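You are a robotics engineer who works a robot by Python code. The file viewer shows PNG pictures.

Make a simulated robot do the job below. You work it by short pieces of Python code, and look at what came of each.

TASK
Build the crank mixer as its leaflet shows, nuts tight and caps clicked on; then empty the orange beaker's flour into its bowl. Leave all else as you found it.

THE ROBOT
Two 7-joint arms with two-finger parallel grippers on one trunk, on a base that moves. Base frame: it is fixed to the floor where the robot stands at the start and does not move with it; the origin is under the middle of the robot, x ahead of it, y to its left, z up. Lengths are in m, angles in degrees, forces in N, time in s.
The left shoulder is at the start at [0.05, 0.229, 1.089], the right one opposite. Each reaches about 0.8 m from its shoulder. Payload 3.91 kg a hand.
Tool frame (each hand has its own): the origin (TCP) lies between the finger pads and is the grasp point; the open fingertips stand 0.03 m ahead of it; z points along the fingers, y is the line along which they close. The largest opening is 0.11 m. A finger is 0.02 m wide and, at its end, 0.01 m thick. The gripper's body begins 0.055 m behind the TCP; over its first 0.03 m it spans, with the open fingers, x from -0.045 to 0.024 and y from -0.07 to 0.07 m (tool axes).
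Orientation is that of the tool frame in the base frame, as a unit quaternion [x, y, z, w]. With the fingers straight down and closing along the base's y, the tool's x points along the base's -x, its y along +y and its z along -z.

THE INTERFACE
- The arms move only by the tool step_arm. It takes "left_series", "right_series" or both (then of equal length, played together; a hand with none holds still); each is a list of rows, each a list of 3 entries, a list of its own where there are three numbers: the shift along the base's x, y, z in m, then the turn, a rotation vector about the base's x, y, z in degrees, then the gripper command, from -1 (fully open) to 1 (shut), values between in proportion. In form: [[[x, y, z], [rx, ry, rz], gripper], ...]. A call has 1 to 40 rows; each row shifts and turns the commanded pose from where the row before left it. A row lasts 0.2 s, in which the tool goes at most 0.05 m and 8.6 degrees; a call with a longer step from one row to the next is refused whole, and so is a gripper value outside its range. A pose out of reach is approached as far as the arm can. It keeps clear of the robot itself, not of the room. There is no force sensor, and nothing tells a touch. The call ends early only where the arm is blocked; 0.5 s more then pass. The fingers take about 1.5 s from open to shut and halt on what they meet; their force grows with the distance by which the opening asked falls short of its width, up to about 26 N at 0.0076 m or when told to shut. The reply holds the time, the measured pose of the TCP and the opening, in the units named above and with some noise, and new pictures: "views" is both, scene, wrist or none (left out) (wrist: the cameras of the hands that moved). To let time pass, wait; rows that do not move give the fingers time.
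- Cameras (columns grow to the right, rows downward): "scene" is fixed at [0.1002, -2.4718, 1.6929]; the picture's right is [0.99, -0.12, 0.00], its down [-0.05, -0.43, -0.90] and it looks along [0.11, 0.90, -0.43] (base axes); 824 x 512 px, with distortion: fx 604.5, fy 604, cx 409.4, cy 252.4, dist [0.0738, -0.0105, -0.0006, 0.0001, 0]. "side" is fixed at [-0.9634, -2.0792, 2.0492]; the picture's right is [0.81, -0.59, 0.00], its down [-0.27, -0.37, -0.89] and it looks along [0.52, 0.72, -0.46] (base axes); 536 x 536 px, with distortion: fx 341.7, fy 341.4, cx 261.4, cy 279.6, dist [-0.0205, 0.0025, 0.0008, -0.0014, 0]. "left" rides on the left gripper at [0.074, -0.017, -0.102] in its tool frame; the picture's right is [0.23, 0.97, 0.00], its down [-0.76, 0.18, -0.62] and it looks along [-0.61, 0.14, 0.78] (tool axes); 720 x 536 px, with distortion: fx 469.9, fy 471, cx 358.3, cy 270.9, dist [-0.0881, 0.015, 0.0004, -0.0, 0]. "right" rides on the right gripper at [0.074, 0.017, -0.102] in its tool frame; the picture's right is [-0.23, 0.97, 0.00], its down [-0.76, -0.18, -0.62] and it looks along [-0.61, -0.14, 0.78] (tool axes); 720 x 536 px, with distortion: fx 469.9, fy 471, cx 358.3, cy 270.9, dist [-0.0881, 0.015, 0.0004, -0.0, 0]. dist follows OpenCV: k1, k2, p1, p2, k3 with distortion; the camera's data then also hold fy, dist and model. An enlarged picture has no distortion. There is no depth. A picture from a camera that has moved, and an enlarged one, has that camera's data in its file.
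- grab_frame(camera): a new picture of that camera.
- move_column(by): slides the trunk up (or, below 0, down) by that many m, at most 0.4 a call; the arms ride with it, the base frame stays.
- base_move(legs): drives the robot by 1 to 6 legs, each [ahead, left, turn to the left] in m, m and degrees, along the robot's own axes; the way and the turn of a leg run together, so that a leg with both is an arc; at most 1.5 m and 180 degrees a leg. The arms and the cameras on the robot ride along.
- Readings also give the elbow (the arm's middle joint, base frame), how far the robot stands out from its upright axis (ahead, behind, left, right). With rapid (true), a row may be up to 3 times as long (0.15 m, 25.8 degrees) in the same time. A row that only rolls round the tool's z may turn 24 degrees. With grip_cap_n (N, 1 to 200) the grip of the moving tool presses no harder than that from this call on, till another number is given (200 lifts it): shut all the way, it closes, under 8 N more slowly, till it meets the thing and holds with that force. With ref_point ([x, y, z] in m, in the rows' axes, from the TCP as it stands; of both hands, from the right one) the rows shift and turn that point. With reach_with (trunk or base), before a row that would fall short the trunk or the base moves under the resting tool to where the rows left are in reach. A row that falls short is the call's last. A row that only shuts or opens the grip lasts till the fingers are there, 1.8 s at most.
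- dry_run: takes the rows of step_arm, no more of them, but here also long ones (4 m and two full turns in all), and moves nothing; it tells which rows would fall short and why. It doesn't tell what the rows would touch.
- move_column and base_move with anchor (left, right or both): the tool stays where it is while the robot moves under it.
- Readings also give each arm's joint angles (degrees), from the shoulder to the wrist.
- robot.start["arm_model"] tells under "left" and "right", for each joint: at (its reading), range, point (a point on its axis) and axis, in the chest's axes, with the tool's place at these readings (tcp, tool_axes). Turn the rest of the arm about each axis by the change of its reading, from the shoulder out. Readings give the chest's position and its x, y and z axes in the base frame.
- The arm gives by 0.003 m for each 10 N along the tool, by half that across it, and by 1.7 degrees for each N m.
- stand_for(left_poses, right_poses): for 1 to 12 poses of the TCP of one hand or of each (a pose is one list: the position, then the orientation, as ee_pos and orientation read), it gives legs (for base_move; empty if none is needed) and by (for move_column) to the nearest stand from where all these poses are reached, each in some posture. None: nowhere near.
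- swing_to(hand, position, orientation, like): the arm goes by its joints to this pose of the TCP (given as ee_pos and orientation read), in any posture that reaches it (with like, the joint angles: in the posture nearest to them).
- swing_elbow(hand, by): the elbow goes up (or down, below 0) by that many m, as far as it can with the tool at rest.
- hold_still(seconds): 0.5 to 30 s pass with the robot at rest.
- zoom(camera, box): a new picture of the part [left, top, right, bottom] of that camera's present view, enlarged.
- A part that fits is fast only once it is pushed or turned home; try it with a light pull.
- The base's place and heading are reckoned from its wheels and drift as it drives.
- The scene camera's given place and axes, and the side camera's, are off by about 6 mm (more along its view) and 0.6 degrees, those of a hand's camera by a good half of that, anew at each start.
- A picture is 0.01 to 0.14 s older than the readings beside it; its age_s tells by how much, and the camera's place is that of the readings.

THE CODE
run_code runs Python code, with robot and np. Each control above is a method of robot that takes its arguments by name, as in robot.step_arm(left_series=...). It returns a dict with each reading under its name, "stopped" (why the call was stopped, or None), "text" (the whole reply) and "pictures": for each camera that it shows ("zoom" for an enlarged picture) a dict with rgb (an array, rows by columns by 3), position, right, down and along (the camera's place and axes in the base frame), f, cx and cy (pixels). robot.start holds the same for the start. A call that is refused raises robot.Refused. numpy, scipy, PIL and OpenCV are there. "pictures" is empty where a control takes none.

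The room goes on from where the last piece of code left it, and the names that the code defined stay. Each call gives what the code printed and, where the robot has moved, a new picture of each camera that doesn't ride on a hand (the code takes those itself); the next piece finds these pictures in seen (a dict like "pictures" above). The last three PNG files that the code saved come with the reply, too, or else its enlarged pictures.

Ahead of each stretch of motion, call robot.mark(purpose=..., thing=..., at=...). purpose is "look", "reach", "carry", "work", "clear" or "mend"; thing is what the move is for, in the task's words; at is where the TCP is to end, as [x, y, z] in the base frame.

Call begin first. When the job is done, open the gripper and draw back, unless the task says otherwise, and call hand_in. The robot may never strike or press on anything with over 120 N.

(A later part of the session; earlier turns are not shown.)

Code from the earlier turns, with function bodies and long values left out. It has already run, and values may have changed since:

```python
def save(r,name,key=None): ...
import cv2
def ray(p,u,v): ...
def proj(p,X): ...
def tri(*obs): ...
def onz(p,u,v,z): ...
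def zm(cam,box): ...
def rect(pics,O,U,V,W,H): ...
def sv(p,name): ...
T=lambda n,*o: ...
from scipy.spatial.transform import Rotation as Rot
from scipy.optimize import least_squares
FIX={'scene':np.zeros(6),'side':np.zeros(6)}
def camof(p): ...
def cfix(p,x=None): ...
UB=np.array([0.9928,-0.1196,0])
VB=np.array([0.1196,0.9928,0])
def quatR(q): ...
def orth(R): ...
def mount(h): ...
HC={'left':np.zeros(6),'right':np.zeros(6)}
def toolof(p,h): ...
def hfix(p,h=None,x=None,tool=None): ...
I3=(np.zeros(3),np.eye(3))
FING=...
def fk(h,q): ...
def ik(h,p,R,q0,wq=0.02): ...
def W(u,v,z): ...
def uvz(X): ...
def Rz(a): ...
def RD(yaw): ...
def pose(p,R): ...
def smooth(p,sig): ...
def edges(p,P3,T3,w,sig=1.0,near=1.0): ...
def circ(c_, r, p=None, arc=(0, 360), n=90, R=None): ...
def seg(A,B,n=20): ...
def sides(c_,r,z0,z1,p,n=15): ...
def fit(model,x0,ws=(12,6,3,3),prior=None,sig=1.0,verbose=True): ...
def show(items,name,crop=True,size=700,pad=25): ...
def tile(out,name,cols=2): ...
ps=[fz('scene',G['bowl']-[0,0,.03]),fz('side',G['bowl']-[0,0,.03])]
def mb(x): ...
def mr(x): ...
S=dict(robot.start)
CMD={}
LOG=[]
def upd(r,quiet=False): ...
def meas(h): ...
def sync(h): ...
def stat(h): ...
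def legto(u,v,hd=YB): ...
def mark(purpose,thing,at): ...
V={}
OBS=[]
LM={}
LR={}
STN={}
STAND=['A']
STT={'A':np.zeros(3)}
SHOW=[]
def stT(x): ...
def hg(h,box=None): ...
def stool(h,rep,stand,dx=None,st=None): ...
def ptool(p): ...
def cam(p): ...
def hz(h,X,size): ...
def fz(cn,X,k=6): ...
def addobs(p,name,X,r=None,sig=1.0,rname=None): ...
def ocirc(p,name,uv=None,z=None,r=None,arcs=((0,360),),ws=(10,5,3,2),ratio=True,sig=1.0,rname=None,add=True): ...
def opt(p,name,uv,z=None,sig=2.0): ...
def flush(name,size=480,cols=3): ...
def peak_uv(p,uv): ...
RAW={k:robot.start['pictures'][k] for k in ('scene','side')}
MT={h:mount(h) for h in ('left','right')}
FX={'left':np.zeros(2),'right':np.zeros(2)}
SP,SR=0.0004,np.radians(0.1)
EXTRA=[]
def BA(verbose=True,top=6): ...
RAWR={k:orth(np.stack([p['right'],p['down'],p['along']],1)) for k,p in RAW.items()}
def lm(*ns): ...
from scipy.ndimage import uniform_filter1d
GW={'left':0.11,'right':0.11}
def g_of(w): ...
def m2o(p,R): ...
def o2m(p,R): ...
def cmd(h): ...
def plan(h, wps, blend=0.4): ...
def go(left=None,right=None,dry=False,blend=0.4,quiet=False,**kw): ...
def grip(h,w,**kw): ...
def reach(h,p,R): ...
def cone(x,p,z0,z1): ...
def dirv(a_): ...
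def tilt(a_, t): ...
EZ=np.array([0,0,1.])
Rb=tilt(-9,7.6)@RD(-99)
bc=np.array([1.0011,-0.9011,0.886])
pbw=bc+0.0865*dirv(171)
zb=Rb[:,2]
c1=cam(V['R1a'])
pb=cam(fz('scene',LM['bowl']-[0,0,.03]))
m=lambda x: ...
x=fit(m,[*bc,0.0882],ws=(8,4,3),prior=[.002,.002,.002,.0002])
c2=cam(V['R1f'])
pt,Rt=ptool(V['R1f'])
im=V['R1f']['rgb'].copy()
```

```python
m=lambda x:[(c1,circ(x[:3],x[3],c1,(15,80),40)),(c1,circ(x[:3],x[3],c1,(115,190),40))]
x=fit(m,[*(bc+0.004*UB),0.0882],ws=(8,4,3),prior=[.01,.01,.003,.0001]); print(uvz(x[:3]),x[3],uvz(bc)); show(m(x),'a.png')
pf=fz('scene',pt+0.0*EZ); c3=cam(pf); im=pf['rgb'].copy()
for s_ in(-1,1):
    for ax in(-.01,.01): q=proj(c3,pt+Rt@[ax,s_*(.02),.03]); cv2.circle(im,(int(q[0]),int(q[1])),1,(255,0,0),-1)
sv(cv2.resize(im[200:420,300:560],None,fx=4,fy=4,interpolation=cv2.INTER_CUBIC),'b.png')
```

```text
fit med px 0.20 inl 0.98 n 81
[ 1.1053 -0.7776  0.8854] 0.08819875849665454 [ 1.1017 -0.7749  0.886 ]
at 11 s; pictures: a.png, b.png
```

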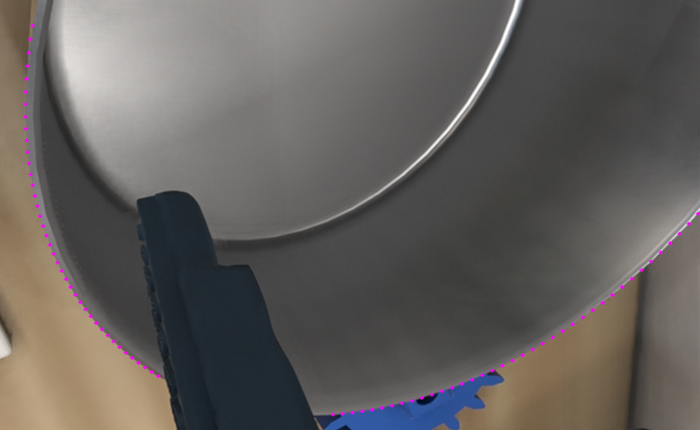

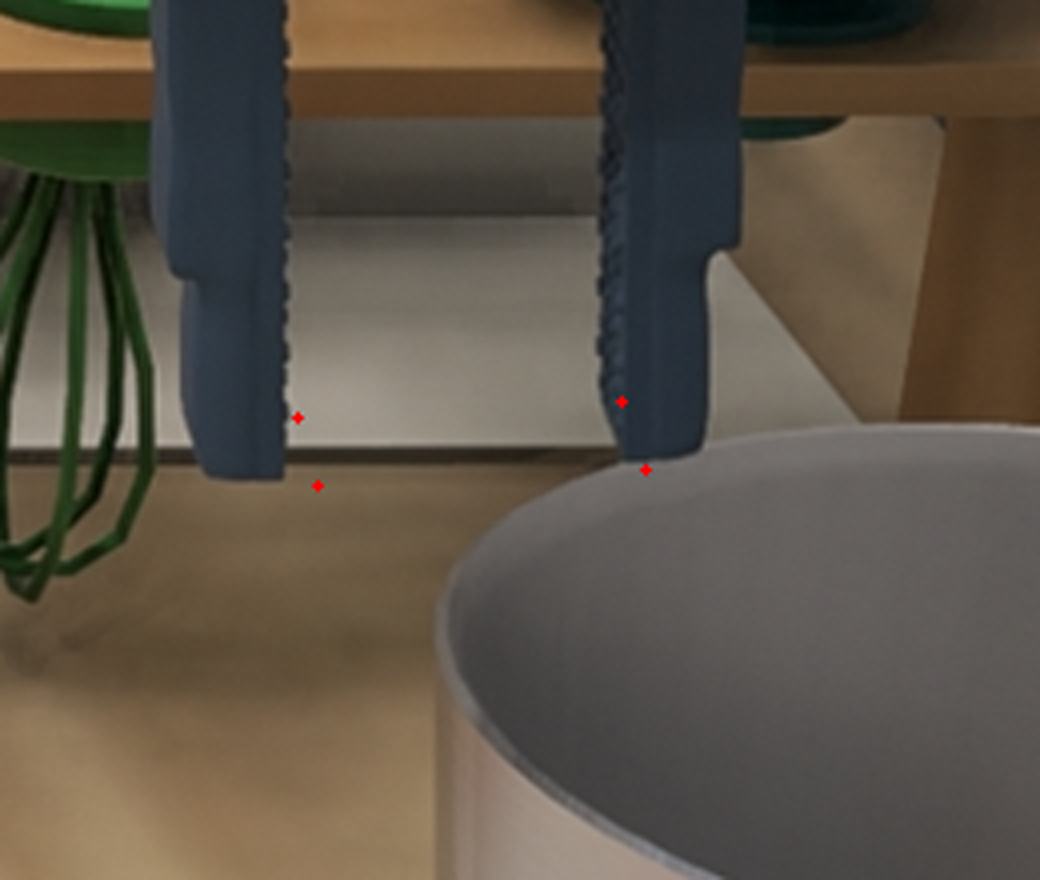

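```python
xbowl=x.copy(); addobs(V['R1a'],'bowl',x[:3],None,sig=5)
TOBS=[]
import inspect
def tipobs(p,h,uv,ptl,sig=1.0):
    # a point of the tool seen by a fixed camera: a landmark tied to the station
    name='tip%d%s%d'%(len(LOG),h[0],len([n for n in LM if n.startswith('tip')])); ph=hg(h); pt,Rt=ptool(ph); X=pt+Rt@ptl
    LM[name]=X.copy(); addobs(ph,name,X,None,sig=1.0); 
    c_=cam(ph); L=np.linalg.norm(X-c_['position']); OBS[-1]['ratio']=0.03/L; OBS[-1]['rname']='unit'; LR['unit']=0.03
    opt(p,name,uv,X[2],sig=sig)
TOOLPT=[]
src=None
# tool points seen by fixed cameras are handled as extra blocks
def tipobs(p,h,uv,ptl,sig=1.0):
    ph=hg(h); key=(h,ph['n']); STN.setdefault(key,{'rep':toolof(ph,h),'stand':ph['stand'],'dx':np.zeros(6)})
    d=np.array([(uv[0]-p['cx'])/p['f'],(uv[1]-p['cy'])/p['f'],1]); TOOLPT.append(dict(key=key,cam=camof(p),d=d/np.linalg.norm(d),pt=np.array(ptl),sig=sig))
def BA(verbose=True,top=6):
    idx={};x0=[]
    def reg(k,v):
        v=np.atleast_1d(v); idx[k]=np.arange(len(x0),len(x0)+len(v)); x0.extend(v)
    for h in HC: reg(('hc',h),HC[h]); reg(('fx',h),FX[h])
    for c_ in FIX: reg(('fix',c_),FIX[c_])
    for s_ in STT:
        if s_!='A': reg(('st',s_),STT[s_])
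    for k in STN: reg(('stn',k),STN[k]['dx'])
    for n in LM: reg(('lm',n),LM[n])
    for n in LR: reg(('lr',n),LR[n])
    x0=np.array(x0); L0={n:LM[n].copy() for n in LM}; R0=dict(LR); blocks=[]
    def toolp(key,x):
        s_=STN[key];dx=x[idx['stn',key]];pt,Rt=s_['rep']
        if s_['stand']!='A':
            st=x[idx['st',s_['stand']]];Rs=cv2.Rodrigues(np.array([0,0,st[2]]))[0];pt=Rs@pt+[st[0],st[1],0];Rt=Rs@Rt
        return pt+dx[3:],cv2.Rodrigues(dx[:3])[0]@Rt
    def camp(key,x):
        if key[0] in FIX:
            f_=x[idx['fix',key[0]]];p=RAW[key[0]]; R=RAWR[key[0]]@cv2.Rodrigues(f_[:3])[0]; return p['position']+f_[3:],R
        hc=x[idx['hc',key[0]]];pt,Rt=toolp(key,x);Rm,pm=MT[key[0]]
        return pt+Rt@(pm+hc[3:]),Rt@Rm@cv2.Rodrigues(hc[:3])[0]
    sd_=lambda key:[('stn',key)]+([('st',STN[key]['stand'])] if STN[key]['stand']!='A' else [])
    for o in OBS:
        key=o['key']; deps=[('lm',o['name'])]+([('lr',o['rname'])] if o['ratio'] else [])
        deps+=[('fix',key[0])] if key[0] in FIX else [('hc',key[0])]+sd_(key)
        def f(x,o=o,key=key):
            c_,R=camp(key,x); d=R.T@(x[idx['lm',o['name']]]-c_); L=np.linalg.norm(d); e=d/L-o['d']
            r=[e[0]/(0.0004*o['sig']),e[1]/(0.0004*o['sig'])]
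            if o['ratio']: r.append((x[idx['lr',o['rname']]][0]/L/o['ratio']-1)/(o['sig']*np.hypot(0.001,0.00012/o['ratio'])))
            return np.array(r)
        blocks.append((f,deps,(key,o['name'])))
    for o in TOOLPT:
        def f(x,o=o):
            c_,R=camp((o['cam'],0),x);pt,Rt=toolp(o['key'],x);d=R.T@(pt+Rt@o['pt']-c_); return (d/np.linalg.norm(d)-o['d'])[:2]/(0.0003*o['sig'])
        blocks.append((f,[('fix',o['cam'])]+sd_(o['key']),(o['key'],'tip')))
    for h in HC:
        def f(x,h=h):
            hc=x[idx['hc',h]];fx=x[idx['fx',h]];r=[]
            for it in FING[h]:
                p,uv,(ax,s_)=it[:3]; hw=it[3]/2 if len(it)>3 else .055
                r+=list((proj(hfix(p,h,hc,I3),[ax*(1+fx[1]),s_*(hw+fx[0]),.03])-uv)/3)
            return np.r_[r,hc[:3]/0.004,hc[3:]/0.003,fx[0]/0.0005,fx[1]/0.03]
        blocks.append((f,[('hc',h),('fx',h)],('fing',h)))
    for c_ in FIX: blocks.append((lambda x,c_=c_:x[idx['fix',c_]]/np.array([.01]*3+[.01]*3),[('fix',c_)],('fixp',c_)))
    for k in STN: blocks.append((lambda x,k=k:x[idx['stn',k]]/np.array([SR]*3+[SP]*3),[('stn',k)],('stn',k)))
    for s_ in STT:
        if s_!='A': blocks.append((lambda x,s_=s_:(x[idx['st',s_]]-x0[idx['st',s_]])/0.1,[('st',s_)],('st',s_)))
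    for n in LM: blocks.append((lambda x,n=n:(x[idx['lm',n]]-L0[n])/np.array([.1,.1,.02]),[('lm',n)],('lm',n)))
    for n in LR: blocks.append((lambda x,n=n:(x[idx['lr',n]]-R0[n])/0.01,[('lr',n)],('lr',n)))
    for ns,g in EXTRA: blocks.append((lambda x,ns=ns,g=g:np.atleast_1d(g(*[x[idx['lm',n]] for n in ns])),[('lm',n) for n in ns],('ex',ns)))
    x=x0.copy()
    for it in range(7):
        H=np.zeros((len(x),len(x)));b_=np.zeros(len(x));rs_=[]
        for f,deps,tag in blocks:
            r=f(x);ii=np.concatenate([idx[d] for d in deps]);J=np.zeros((len(r),len(ii)))
            for j,i in enumerate(ii):
                x[i]+=1e-6;J[:,j]=(f(x)-r)/1e-6;x[i]-=1e-6
            w=1/(1+(r@r/len(r))/4) if (it>0 and isinstance(tag[0],tuple)) else 1
            H[np.ix_(ii,ii)]+=w*J.T@J;b_[ii]+=w*J.T@r;rs_.append((float(np.sqrt(r@r/len(r))),tag))
        dx=-np.linalg.solve(H,b_);x+=dx
        if abs(dx).max()<3e-5 and it>1: break
    C=np.linalg.inv(H);BA.sd={k:np.sqrt(np.diag(C)[v]) for k,v in idx.items()};BA.rs=rs_
    for h in HC: HC[h]=x[idx['hc',h]];FX[h]=x[idx['fx',h]]
    for c_ in FIX: FIX[c_]=x[idx['fix',c_]]
    for s_ in STT:
        if s_!='A': STT[s_]=x[idx['st',s_]]
    for k in STN: STN[k]['dx']=x[idx['stn',k]]
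    for n in LM: LM[n]=x[idx['lm',n]]
    for n in LR: LR[n]=x[idx['lr',n]][0]
    if verbose:
        print('worst',[(round(a_,1),t) for a_,t in sorted(rs_,key=lambda t:-t[0])[:top]])
        if verbose>1:
            for h in HC: print(h,np.round(HC[h]*1000,2),'sd',np.round(BA.sd['hc',h]*1000,2))
tipobs(pf,'right',(412.9,317.1),[-0.0097,0,0.03])
BA(2); lm('bowl','postL','postR','shL','shR')
bc=xbowl[:3]; pbw=bc+0.087*dirv(171)
print(uvz(cmd('right')[0]),uvz(pbw+0.01*zb))
pg=pbw+0.01*zb
go(right=[(pg-W(0.0015,-0.001,0.001),Rb,0.03,0.1)])
V['R2']=hg('right'); sv(V['R2'],'a.png'); print(Rb.T@(meas('right')[0]-pg)*1000)
```

```text
worst [(0.7, (('side', 0), 'c4')), (0.7, (('right', 3), 'tip')), (0.6, (('side', 0), 'bcap')), (0.6, ('fing', 'left')), (0.6, (('scene', 0), 'c4')), (0.6, (('side', 0), 'c3'))]
left [-1.37  0.66 -4.37 -1.8  -1.39  4.72] sd [2.92 3.05 1.65 0.65 0.56 0.95]
right [-3.38  3.27 -4.16 -1.14  0.31  0.14] sd [2.92 2.91 1.63 0.66 0.56 0.89]
bowl [ 1.1053 -0.778   0.8847] sd [0.83 0.78 1.06] 
postL [ 0.7484 -0.1467  0.9349] sd [2.16 3.39 1.83] 
postR [ 0.7508 -0.3815  0.9349] sd [2.01 3.04 1.83] 
shL [ 0.747  -0.1501  0.8684] sd [2.14 3.39 1.88] 
shR [ 0.7508 -0.3835  0.8684] sd [1.97 2.97 1.88] 
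[ 1.0084 -0.7601  0.9455] [ 1.0207 -0.7642  0.8755]
right t 12.5 uvz [ 1.0215 -0.7632  0.876 ] err mm [ 2.25 -0.01  1.45] rot [ 0.2  -0.13  0.13] w 0.0301 q [72.8, 41.9, -85.2, 65.7, 76.8, -72.2, 124.4] chest [ 0.434  -0.4453  1.197 ]
[ 1.0959  0.6449 -0.3693]
at 13 s; pictures: scene, side, a.png
```

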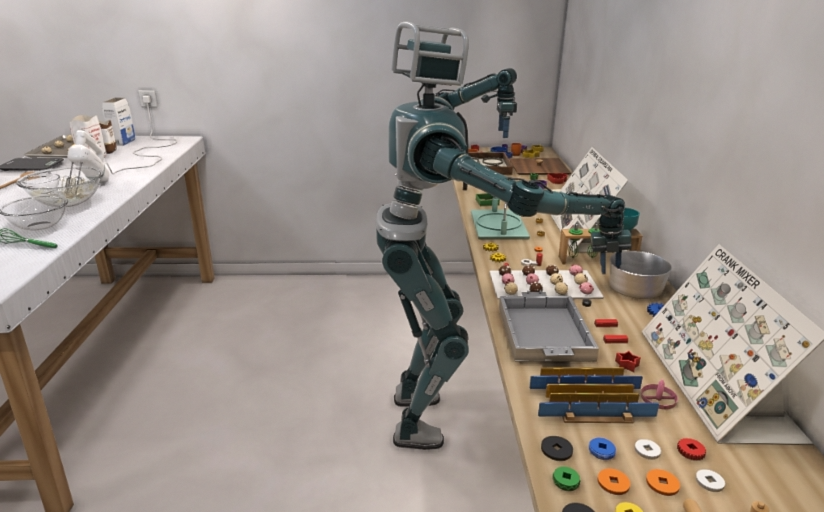

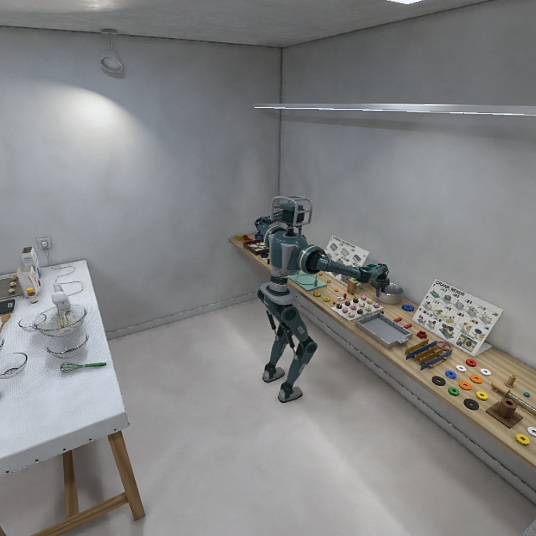

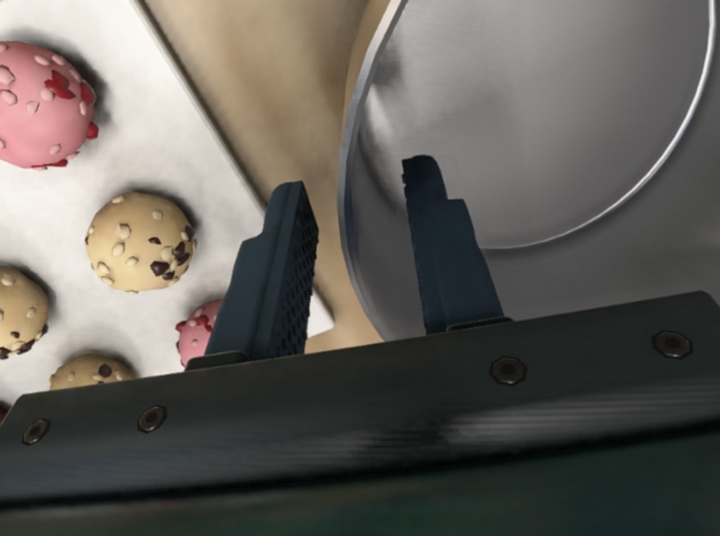

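```python
def nudge(h,k=0.5):
    p,R=meas(h); pc,Rc=CMD[h]; CMD[h]=(pc+k*(p-pc),Rot.from_rotvec(k*Rot.from_matrix(R@Rc.T).as_rotvec()).as_matrix()@Rc)
CMD['right']=(CMD['right'][0]+W(0.0022,-0.0007,0.0015),CMD['right'][1])
grip('right',0.0)
pg=cmd('right')[0]; Rb=cmd('right')[1]
mark('carry','bowl',W(0.695,-0.334,0.89))
go(right=[(pg+0.03*EZ,None,None,0.1),(pg+0.09*EZ-0.02*UB,None,None,0.2)])
V['R3']=hg('right'); pf=fz('scene',bc+0.06*EZ,4); tile([V['R3'],pf],'a.png')
```

```text
right t 13.3 uvz [ 1.0221 -0.7646  0.8758] err mm [ 0.66 -0.63 -0.23] rot [ 0.32 -0.24  0.07] w 0.0031 q [72.7, 42.0, -85.1, 65.7, 76.9, -72.0, 124.4] chest [ 0.434  -0.4454  1.197 ]
right t 14.9 uvz [ 1.0019 -0.7662  0.9664] err mm [ 0.46 -2.3   0.39] rot [0.26 0.29 0.15] w 0.003 q [79.6, 48.5, -81.1, 77.8, 78.7, -83.8, 128.3] chest [ 0.4342 -0.4455  1.197 ]
at 15 s; pictures: scene, side, a.png
```

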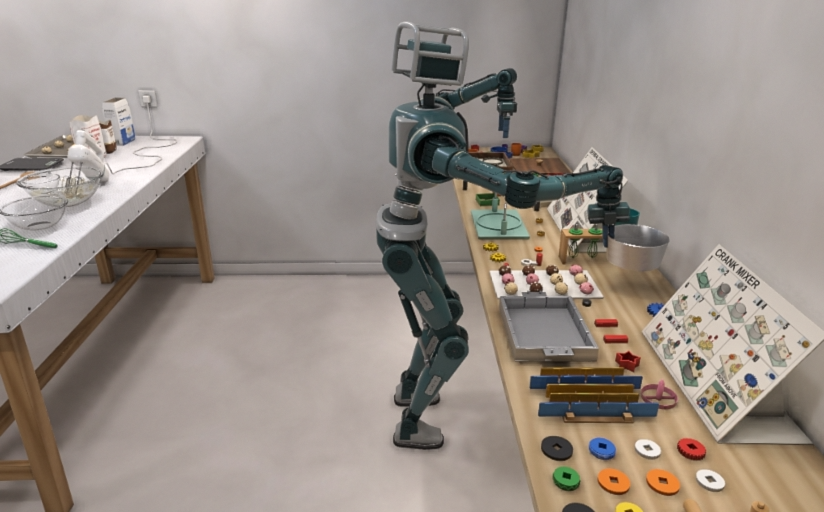

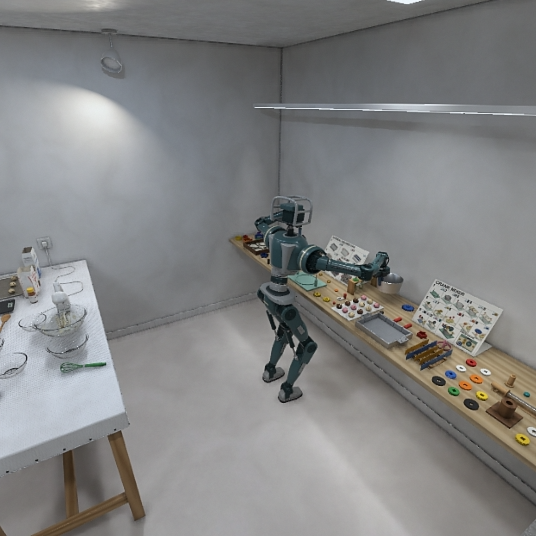

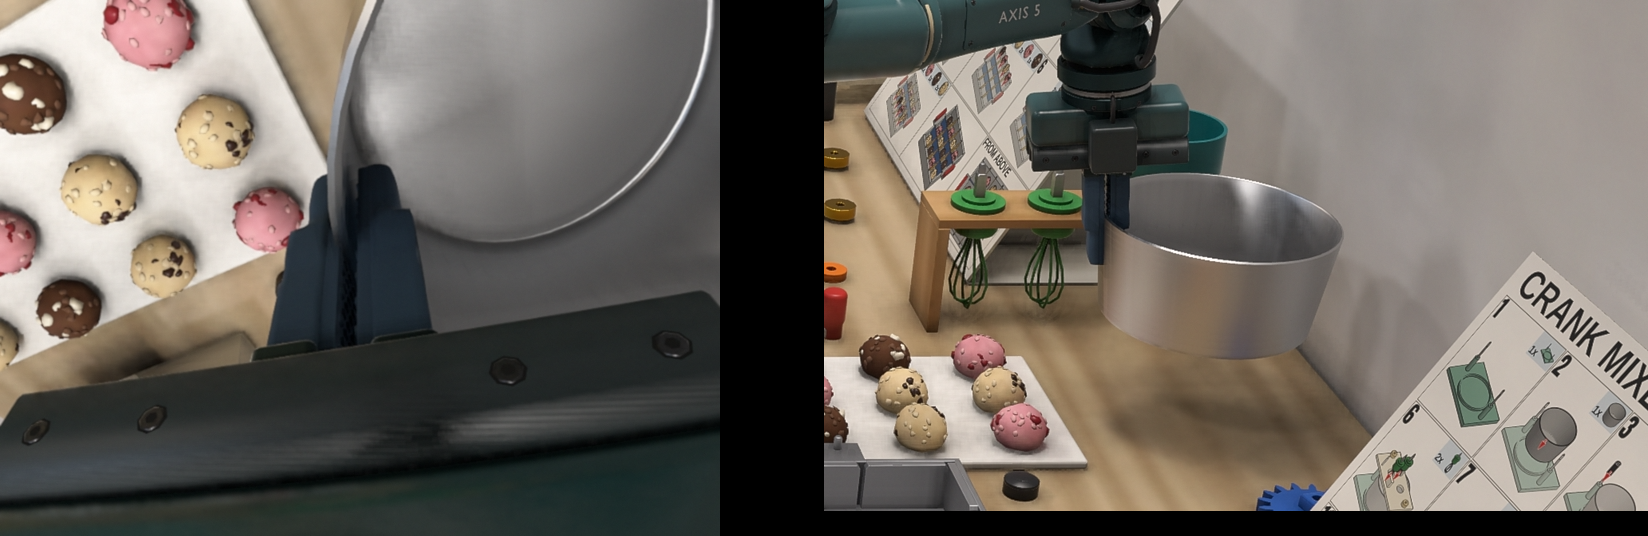

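```python
pt,Rt=ptool(V['R3']); V['R3a']=hg('right',[300,0,720,313]); c1=cam(V['R3a']); pf=fz('scene',bc+0.07*EZ-0.02*UB); c3=cam(pf); c4=cam(fz('side',bc+0.07*EZ-0.02*UB))
def RV(a_,b_): return Rot.from_rotvec(a_*UB+b_*VB).as_matrix()
c0=pt+0.0857*dirv(-9)+0.01*EZ
m=lambda x:[(c3,circ(x[:3],0.0865,c3,(-50,170),80,RV(x[3],x[4])))]
x=fit(m,[*c0,0,0],ws=(8,4,3),prior=[.003,.003,.003,.1,.1]); print(uvz(x[:3]),uvz(c0),np.degrees(x[3:])); show(m(x),'a.png')
ringc=(LM['shL']+LM['shR'])/2; print(uvz(ringc))
off=pt-c0; print(uvz(off))
Rb0=tilt(-9,7.2)@RD(-99)
def bowlwp(u,v,zbot,yaw,sp): return (W(u,v,zbot+0.083)+Rz(yaw)@off,Rz(yaw)@Rb0,None,sp)
wps=[bowlwp(1.0,-0.755,0.955,10,0.22),bowlwp(0.85,-0.66,0.965,30,0.22),bowlwp(0.755,-0.33,0.965,58,0.22),bowlwp(0.749,-0.267,0.955,60,0.2),bowlwp(0.749,-0.267,0.84,60,0.12)]
go(right=wps,blend=0.5,dry=True)
```

```text
fit med px 0.15 inl 0.86 n 81
[ 1.0803 -0.7799  0.98  ] [ 1.0865 -0.7796  0.9764] [-0.3619  0.7038]
[ 0.7489 -0.2668  0.8684]
[-0.0846  0.0134 -0.01  ]
22 rows: every row is in reach
at 15 s; pictures: scene, side, a.png
```

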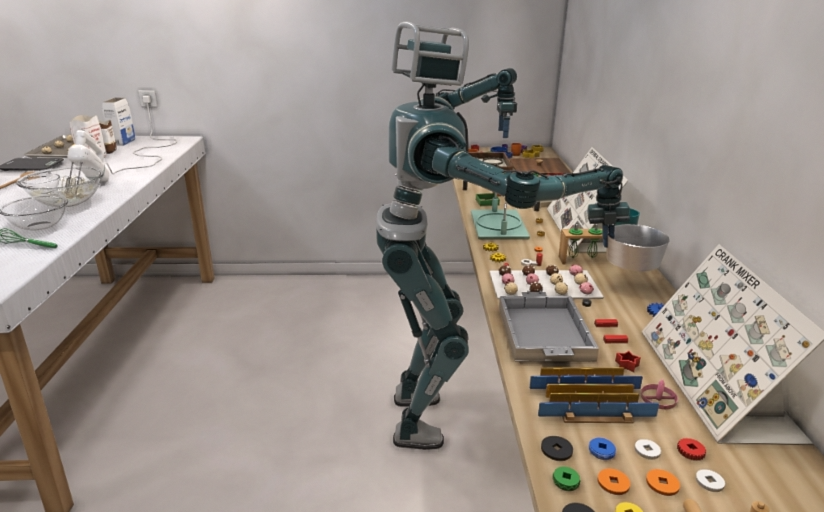

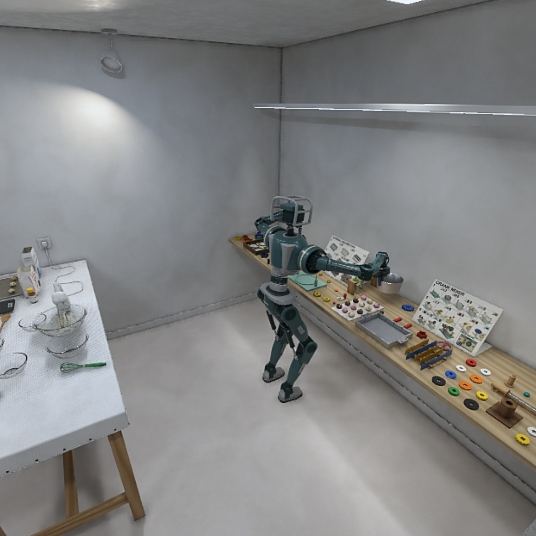

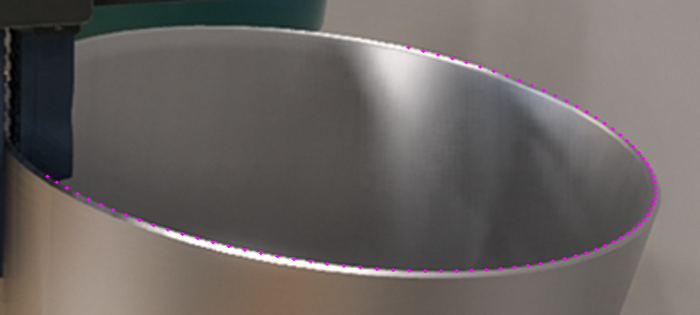

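```python
Rb0=tilt(-9,8.2)@RD(-99)
wps=[bowlwp(1.0,-0.755,0.955,10,0.22),bowlwp(0.85,-0.66,0.965,30,0.22),bowlwp(0.755,-0.33,0.965,58,0.22),bowlwp(0.749,-0.267,0.955,60,0.2),bowlwp(0.749,-0.267,0.84,60,0.12)]
go(right=wps,blend=0.5)
V['R4']=hg('right'); pf=fz('scene',ringc); tile([V['R4'],pf],'a.png')
```

```text
right t 19.8 uvz [ 0.6954 -0.3329  0.9122] err mm [ 0.4   0.65 -0.77] rot [-0.32  0.05  0.06] w 0.003 q [78.6, -3.8, -100.4, 109.2, 68.7, -81.6, 154.8] chest [ 0.4339 -0.4442  1.1966]
at 20 s; pictures: scene, side, a.png
```

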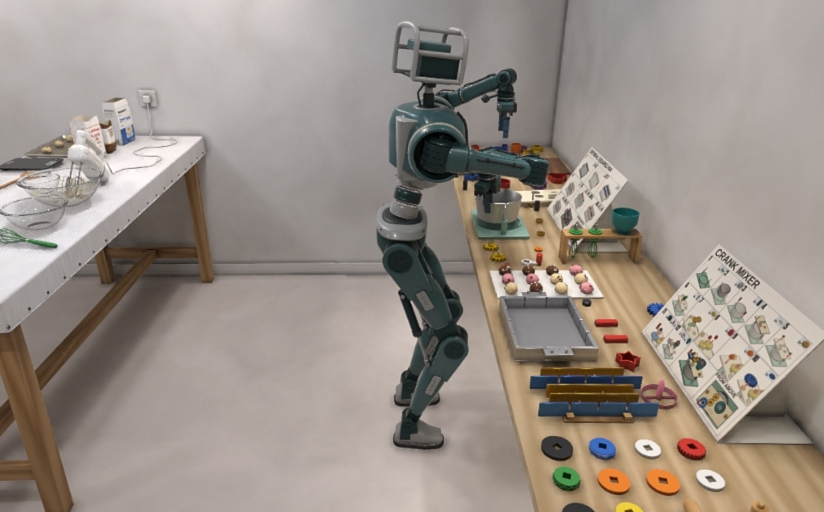

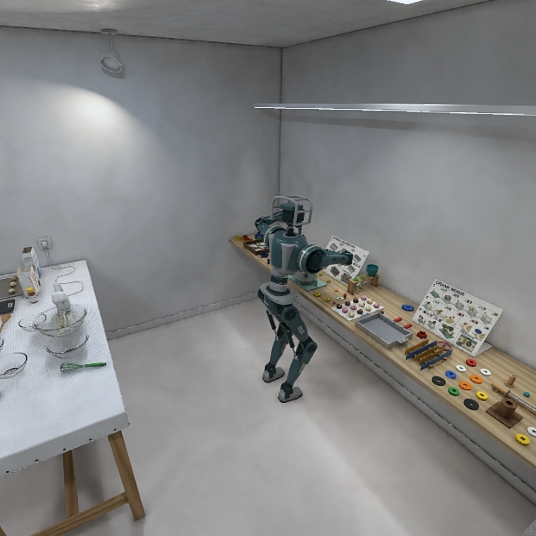

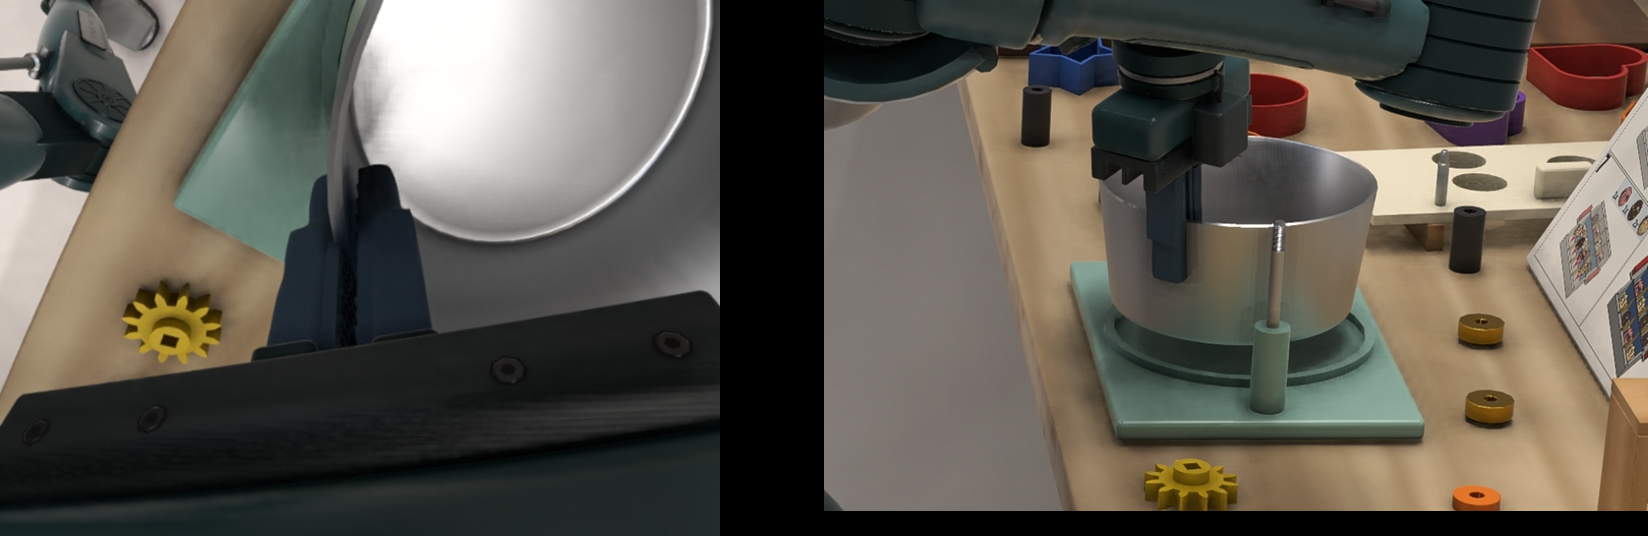

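```python
V['R4c']=hg('right',[130,160,250,250]);V['R4g']=hg('right',[100,270,240,374]);V['R4r']=hg('right',[270,0,400,97])
c3=cam(pf)
def cone2(c_,p,z0,z1,r0,r1):
    a0=sides([c_[0],c_[1],0],r0,z0,z0+1e-3,p,2)[0];a1=sides([c_[0],c_[1],0],r1,z1,z1+1e-3,p,2)[0]
    s1=seg(a0[0],a1[0],30);s2=seg(a0[2],a1[2],30); return np.vstack([s1[0],s2[0]]),np.vstack([s1[1],s2[1]])
m=lambda x:[(c3,cone2(W(x[0],-0.267,0),c3,0.86,0.905,x[1],x[2]))]
x=fit(m,[0.749,0.0795,0.0855],ws=(6,4,3)); print(x); SHOW.extend(m(x))
m=lambda x:[(c3,circ(W(x[0],x[1],0.8185),x[2],c3,a_,30)) for a_ in ((-85,-15),(15,85))]
x=fit(m,[0.749,-0.267,0.087],ws=(4,3,2)); print(x); SHOW.extend(m(x)); flush('a.png',900)
tile([V['R4c'],V['R4g'],V['R4r']],'b.png')
```

```text
numpy/_core/fromnumeric.py:3860: RuntimeWarning: Mean of empty slice.
  return _methods._mean(a, axis=axis, dtype=dtype,
numpy/_core/_methods.py:144: RuntimeWarning: invalid value encountered in scalar divide
  ret = ret.dtype.type(ret / rcount)
fit med px nan inl nan n 0
[ 4.8172 -3.8614 -3.8653]
fit med px 0.12 inl 0.95 n 57
[ 0.7501 -0.2618  0.0875]
at 20 s; pictures: a.png, b.png
```

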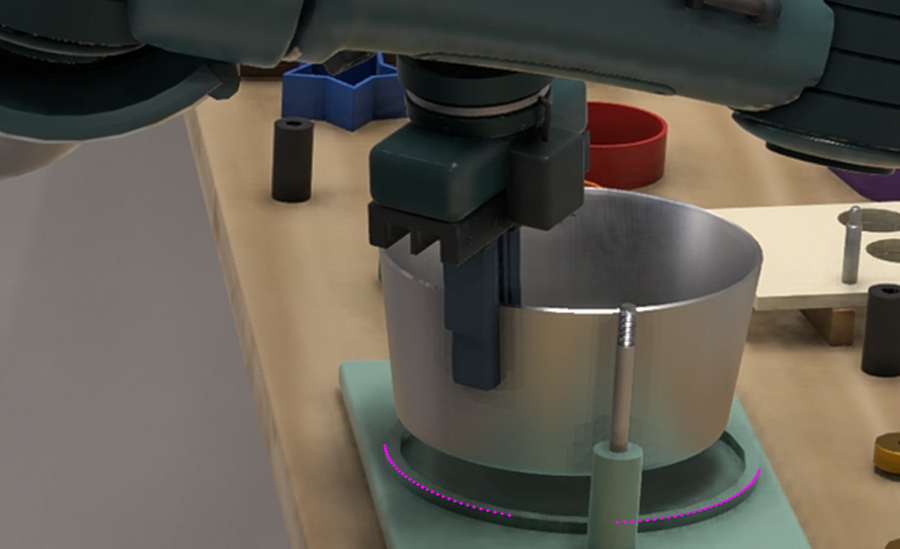

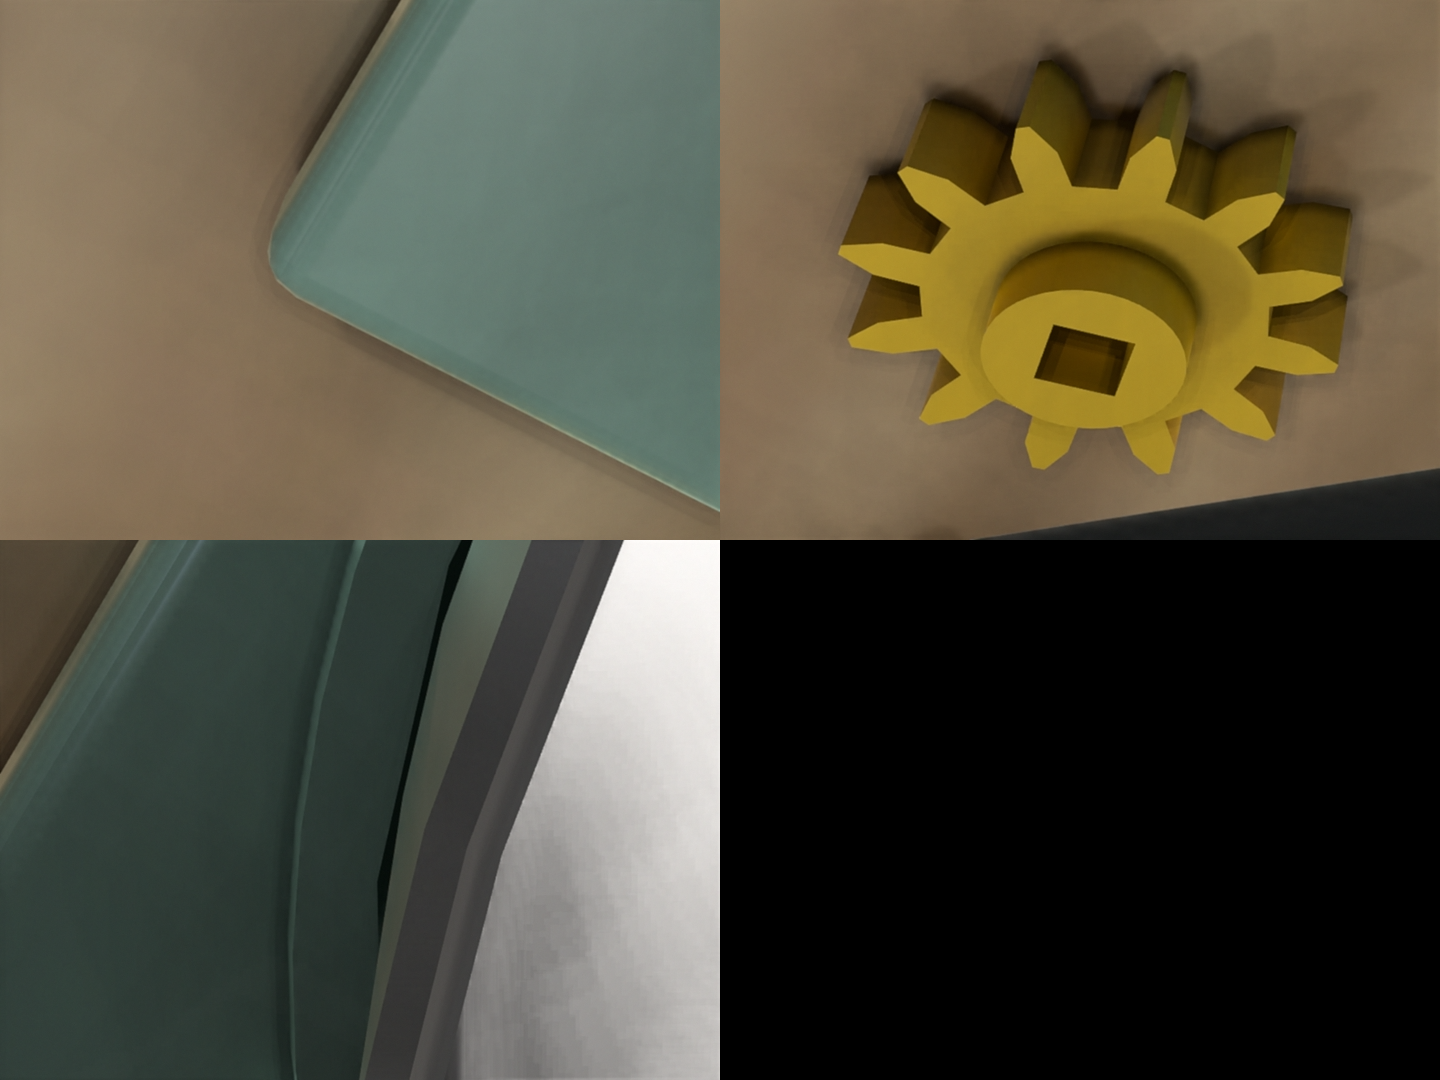

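```python
ocirc(V['R4g'],'g1',(363.5,359),0.820,0.0105,ws=(6,3,2),rname='hub')
tipobs(pf,'right',(346.5,281),[-0.0097,-0.0015-0.0085,0.03],sig=3) if False else None
BA(2); lm('g1','shL','shR','c3','c4')
c1=cam(V['R4c']); zt=LM['c3'][2]
for uv in ((280,262),(410,5),(715,506)): print(uvz(onz(c1,*uv,zt-0.001)))
c2=cam(V['R4r'])
for uv in ((357,10),(318,160),(291,400),(296,530)): X=onz(c2,*uv,zt+0.005); print(uvz(X),np.linalg.norm((X-W(0.749,-0.267,0))[:2]))
c3=cam(pf)
m=lambda x:[(c3,cone2(W(x[0],-0.267,0),c3,0.86,0.905,x[1],x[1]+0.006))]
x=fit(m,[0.749,0.0795],ws=(6,4,3),prior=[.01,.01]); print(x); SHOW.extend(m(x))
m=lambda x:[(c3,circ(W(x[0],-0.267,x[1]),x[2],c3,a_,30)) for a_ in ((-95,-15),(15,95))]
x=fit(m,[0.749,0.82,0.087],ws=(4,3,2)); print(x); SHOW.extend(m(x)); flush('a.png',700)
```

```text
g1 uvz [ 0.6927 -0.4811  0.82  ] r 0.01090 med 0.15 n 90
worst [(0.7, (('side', 0), 'c4')), (0.7, (('side', 0), 'bcap')), (0.6, ('fing', 'left')), (0.6, (('right', 3), 'tip')), (0.6, (('scene', 0), 'c4')), (0.6, (('side', 0), 'c3'))]
left [-1.71  0.63 -4.43 -1.77 -1.39  4.78] sd [2.84 3.01 1.64 0.64 0.56 0.95]
right [-3.79  3.03 -4.07 -1.12  0.35  0.21] sd [2.83 2.88 1.61 0.66 0.55 0.89]
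g1 [ 0.6929 -0.4824  0.8187] sd [0.66 1.34 1.13] 
shL [ 0.7474 -0.1501  0.8682] sd [2.04 3.31 1.85] 
shR [ 0.7512 -0.3833  0.8682] sd [1.87 2.9  1.84] 
c3 [ 0.6568 -0.4053  0.8126] sd [2.06 3.51 2.33] 
c4 [ 0.8455 -0.4026  0.8124] sd [2.3  3.58 2.25] 
[ 0.6589 -0.4051  0.8116]
[ 0.6572 -0.3794  0.8116]
[ 0.6997 -0.4068  0.8116]
[ 0.6677 -0.2917  0.8176] 0.08490039912104803
[ 0.6711 -0.3009  0.8176] 0.08498798082176327
[ 0.679  -0.3154  0.8176] 0.08511512995614252
[ 0.6849 -0.3231  0.8176] 0.08514211554674303
fit med px 0.17 inl 0.97 n 39
[0.7437 0.0808]
fit med px 0.15 inl 0.92 n 53
[0.7497 0.8204 0.0871]
at 20 s; pictures: a.png
```

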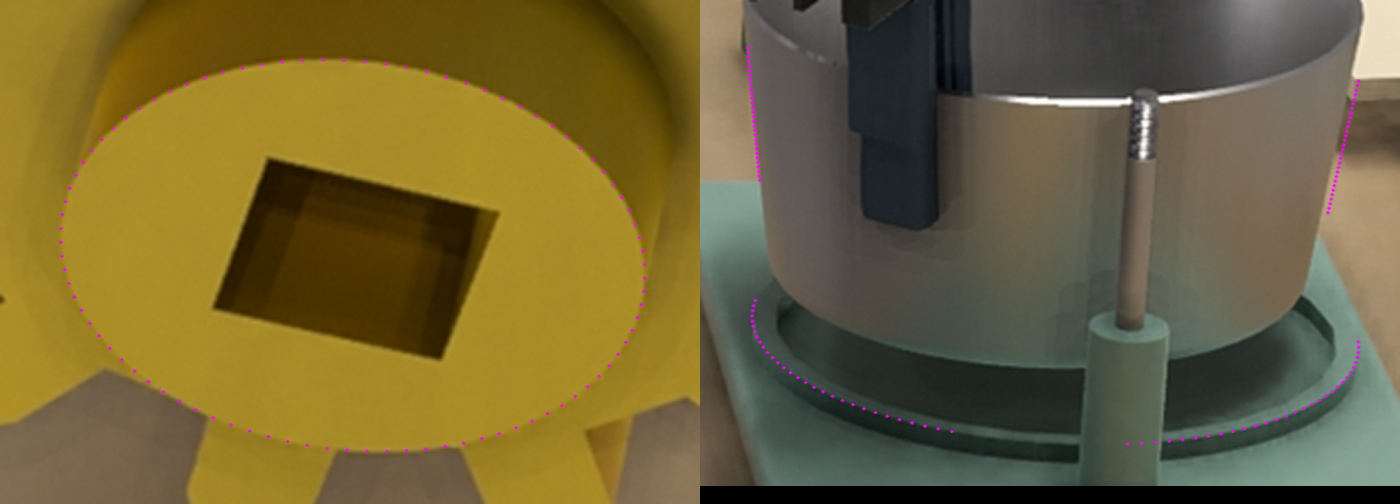

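```python
V['R4a']=hg('right',[300,0,720,313]); c1=cam(V['R4a']); pt,Rt=ptool(V['R4'])
# inner bottom circle, measured while the bowl stood on the bench
c0=cam(V['R1a'])
for uv in ((470,265),(560,60),(330,318)): pass
im=V['R1a']['rgb']; 
m=lambda x:[(c0,circ([xbowl[0],xbowl[1],x[0]],x[1],c0,(150,250),40))]
cand=[]
tile([V['R1a'],V['R4a']],'b.png')
mm=lambda x:[(c1,circ(x[:3],0.0882,c1,(0,360),120)),(c3,circ(x[:3],0.0882,c3,(0,360),120))]
show(mm(W(0.749-0.0055,-0.267+0.0045,0.9225)),'a.png',crop=False)
```

```text
at 20 s; pictures: b.png, a.png
```

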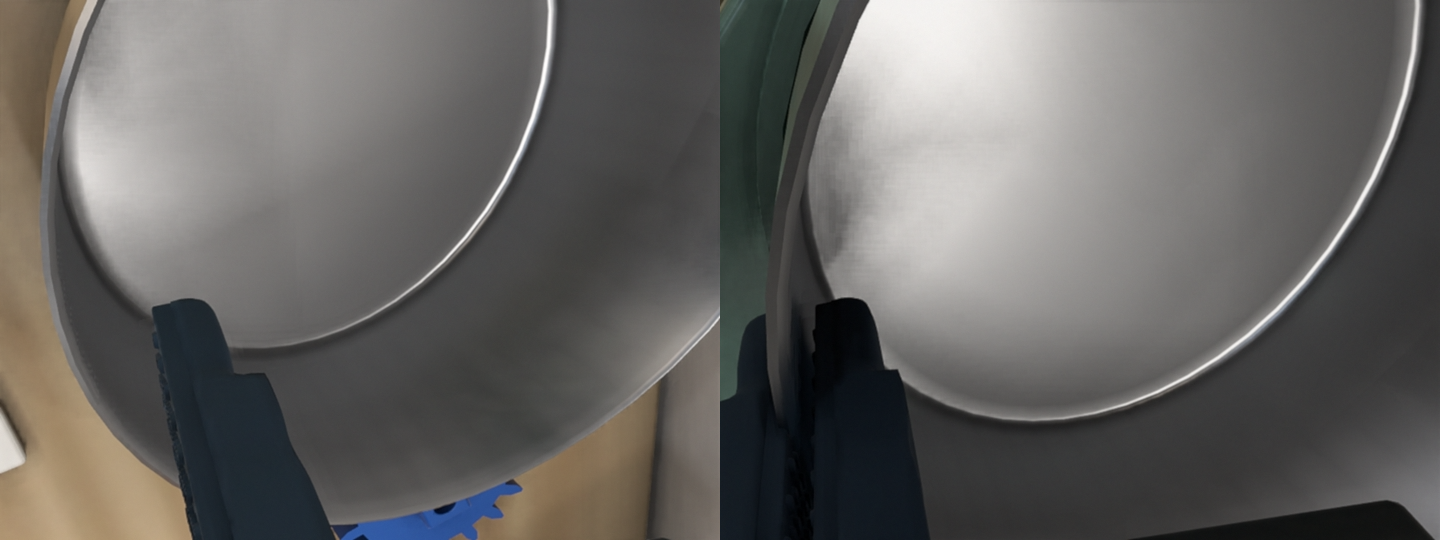

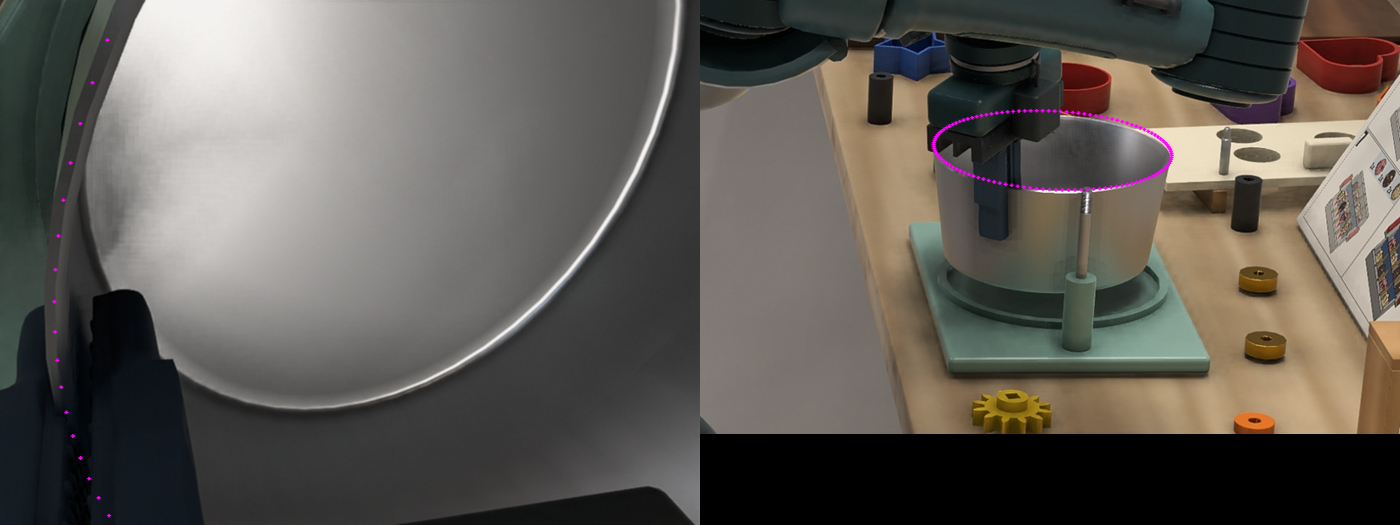

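```python
A1=[(553,20),(543,90),(518,165),(480,222),(430,275),(380,312),(320,339),(270,349)]
A2=[(697,20),(688,90),(660,165),(620,235),(565,300),(510,348),(440,391),(380,413),(320,421),(250,412),(200,392)]
def rr(c_,A,cx,cy,z,r): return [np.linalg.norm(onz(c_,u,v,z)[:2]-[cx,cy])-r for u,v in A]
for z in (0.804,0.806,0.808):
    s=least_squares(lambda x:np.r_[rr(c0,A1,x[0],x[1],z,x[2]),(x[:2]-xbowl[:2])*2],[*xbowl[:2],0.07]); r_=s.x[2]
    dz=ptool(V['R4'])[0][2]-0.8758
    s2=least_squares(lambda x:np.r_[rr(c1,A2,x[0],x[1],x[2],r_),(x[2]-z-dz)*0.3],[*W(.749,-.267,0)[:2],z+dz])
    print(z,uvz([*s.x[:2],0]),r_,np.round(s.fun*1000,1),'|',uvz(s2.x),np.round(s2.fun*1000,1))
m=lambda x:[(c3,circ(x[:3],0.0865,c3,(-60,150),80,RV(x[3],x[4])))]
x=fit(m,[*W(0.745,-0.265,0.9215),0,0],ws=(8,4,3),prior=[.003,.003,.001,.1,.1]); print(uvz(x[:3]),np.degrees(x[3:]))
```

```text
0.804 [ 1.1052 -0.7778  0.    ] 0.07403903481098485 [-0.7 -0.5  0.8  0.1 -0.2  0.1  0.2  0.2 -0.3 -0.3] | [ 0.7466 -0.2655  0.8369] [-0.6  0.2  0.   0.1 -0.3 -0.2  0.3  0.5  0.1 -0.5 -0.4 -1.1]
0.806 [ 1.1051 -0.7778  0.    ] 0.07269329051597244 [-0.6 -0.5  0.7 -0.1 -0.3  0.   0.3  0.5 -0.5 -0.3] | [ 0.745  -0.2658  0.8398] [-0.5  0.2  0.1  0.1 -0.3 -0.3  0.3  0.5  0.2 -0.4 -0.3 -0.8]
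0.808 [ 1.105  -0.7778  0.    ] 0.0713533908276943 [-0.4 -0.5  0.5 -0.3 -0.5 -0.   0.4  0.8 -0.6 -0.2] | [ 0.7434 -0.2662  0.8427] [-0.4  0.3  0.1  0.1 -0.4 -0.3  0.2  0.5  0.2 -0.4 -0.2 -0.5]
fit med px 0.25 inl 0.81 n 78
[ 0.7437 -0.2651  0.9204] [-1.4526 -0.7088]
at 20 s; pictures: none, as the robot has not moved
```

```python
pc,Rc=cmd('right'); cb_=W(0.7445,-0.266,0.8375); dR=RV(np.radians(1.1),np.radians(0.5))
p1=cb_+dR@(pc-cb_)+W(0.0058,-0.0005,0)
go(right=[(p1-0.01*EZ,dR@Rc,None,0.04),(p1-0.026*EZ,None,None,0.03)])
pf=fz('scene',ringc); V['R5']=hg('right'); tile([pf,V['R5']],'a.png')
```

```text
right t 21.3 uvz [ 0.7012 -0.3353  0.8903] err mm [-0.26  0.18  4.19] rot [ 0.08 -0.36 -0.05] w 0.003 q [76.1, -2.2, -102.5, 108.2, 65.2, -78.4, 153.5] chest [ 0.4338 -0.4443  1.1968]
at 21 s; pictures: scene, side, a.png
```

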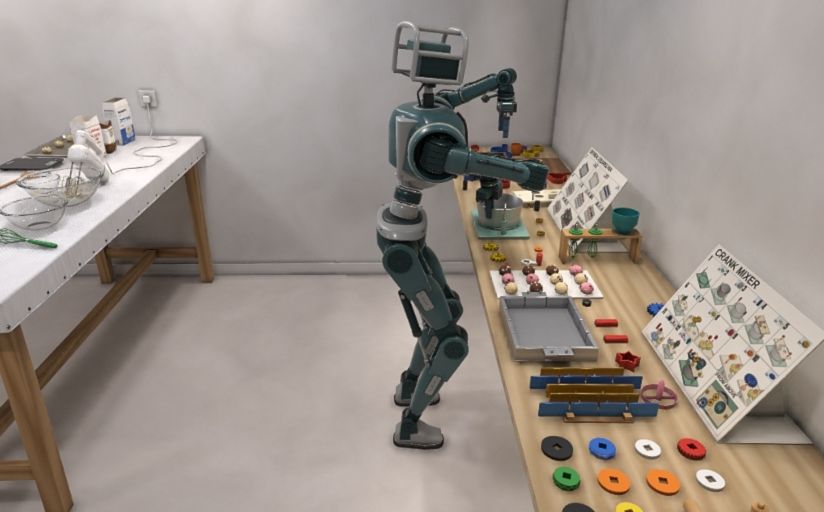

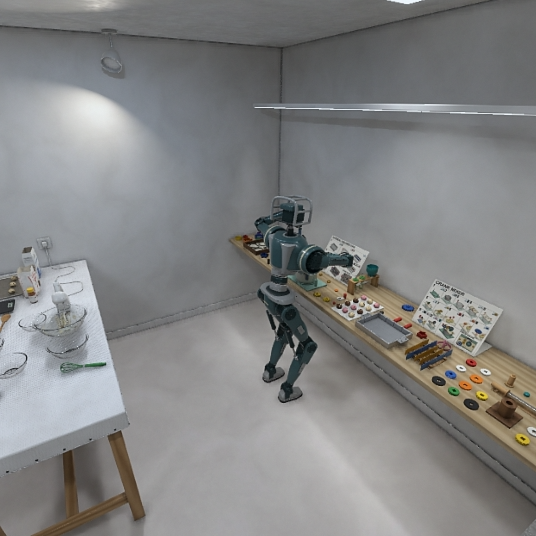

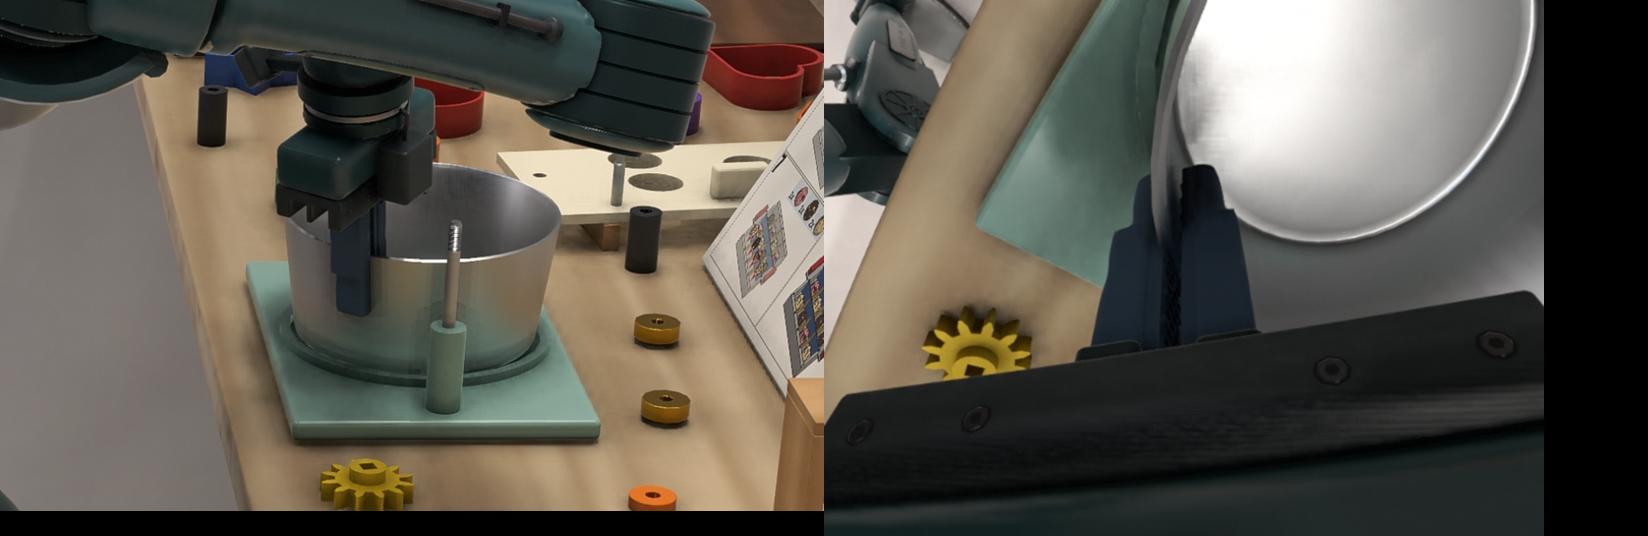

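```python
c3=cam(pf)
m=lambda x:[(c3,circ(x[:3],0.0865,c3,(-95,150),80,RV(x[3],x[4])))]
x=fit(m,[*W(0.750,-0.2665,0.899),0,0],ws=(8,4,3),prior=[.003,.002,.003,.1,.1]); print(uvz(x[:3]),np.degrees(x[3:]))
V['R5r']=hg('right',[270,0,420,112]); V['R5g']=hg('right',[90,290,220,387])
tile([cv2.resize(pf['rgb'][200:450,240:610],None,fx=2.2,fy=2.2,interpolation=cv2.INTER_CUBIC),V['R5r']],'a.png')
```

```text
fit med px 0.23 inl 0.76 n 79
[ 0.7514 -0.2595  0.8974] [ 0.0251 -0.801 ]
at 21 s; pictures: a.png
```

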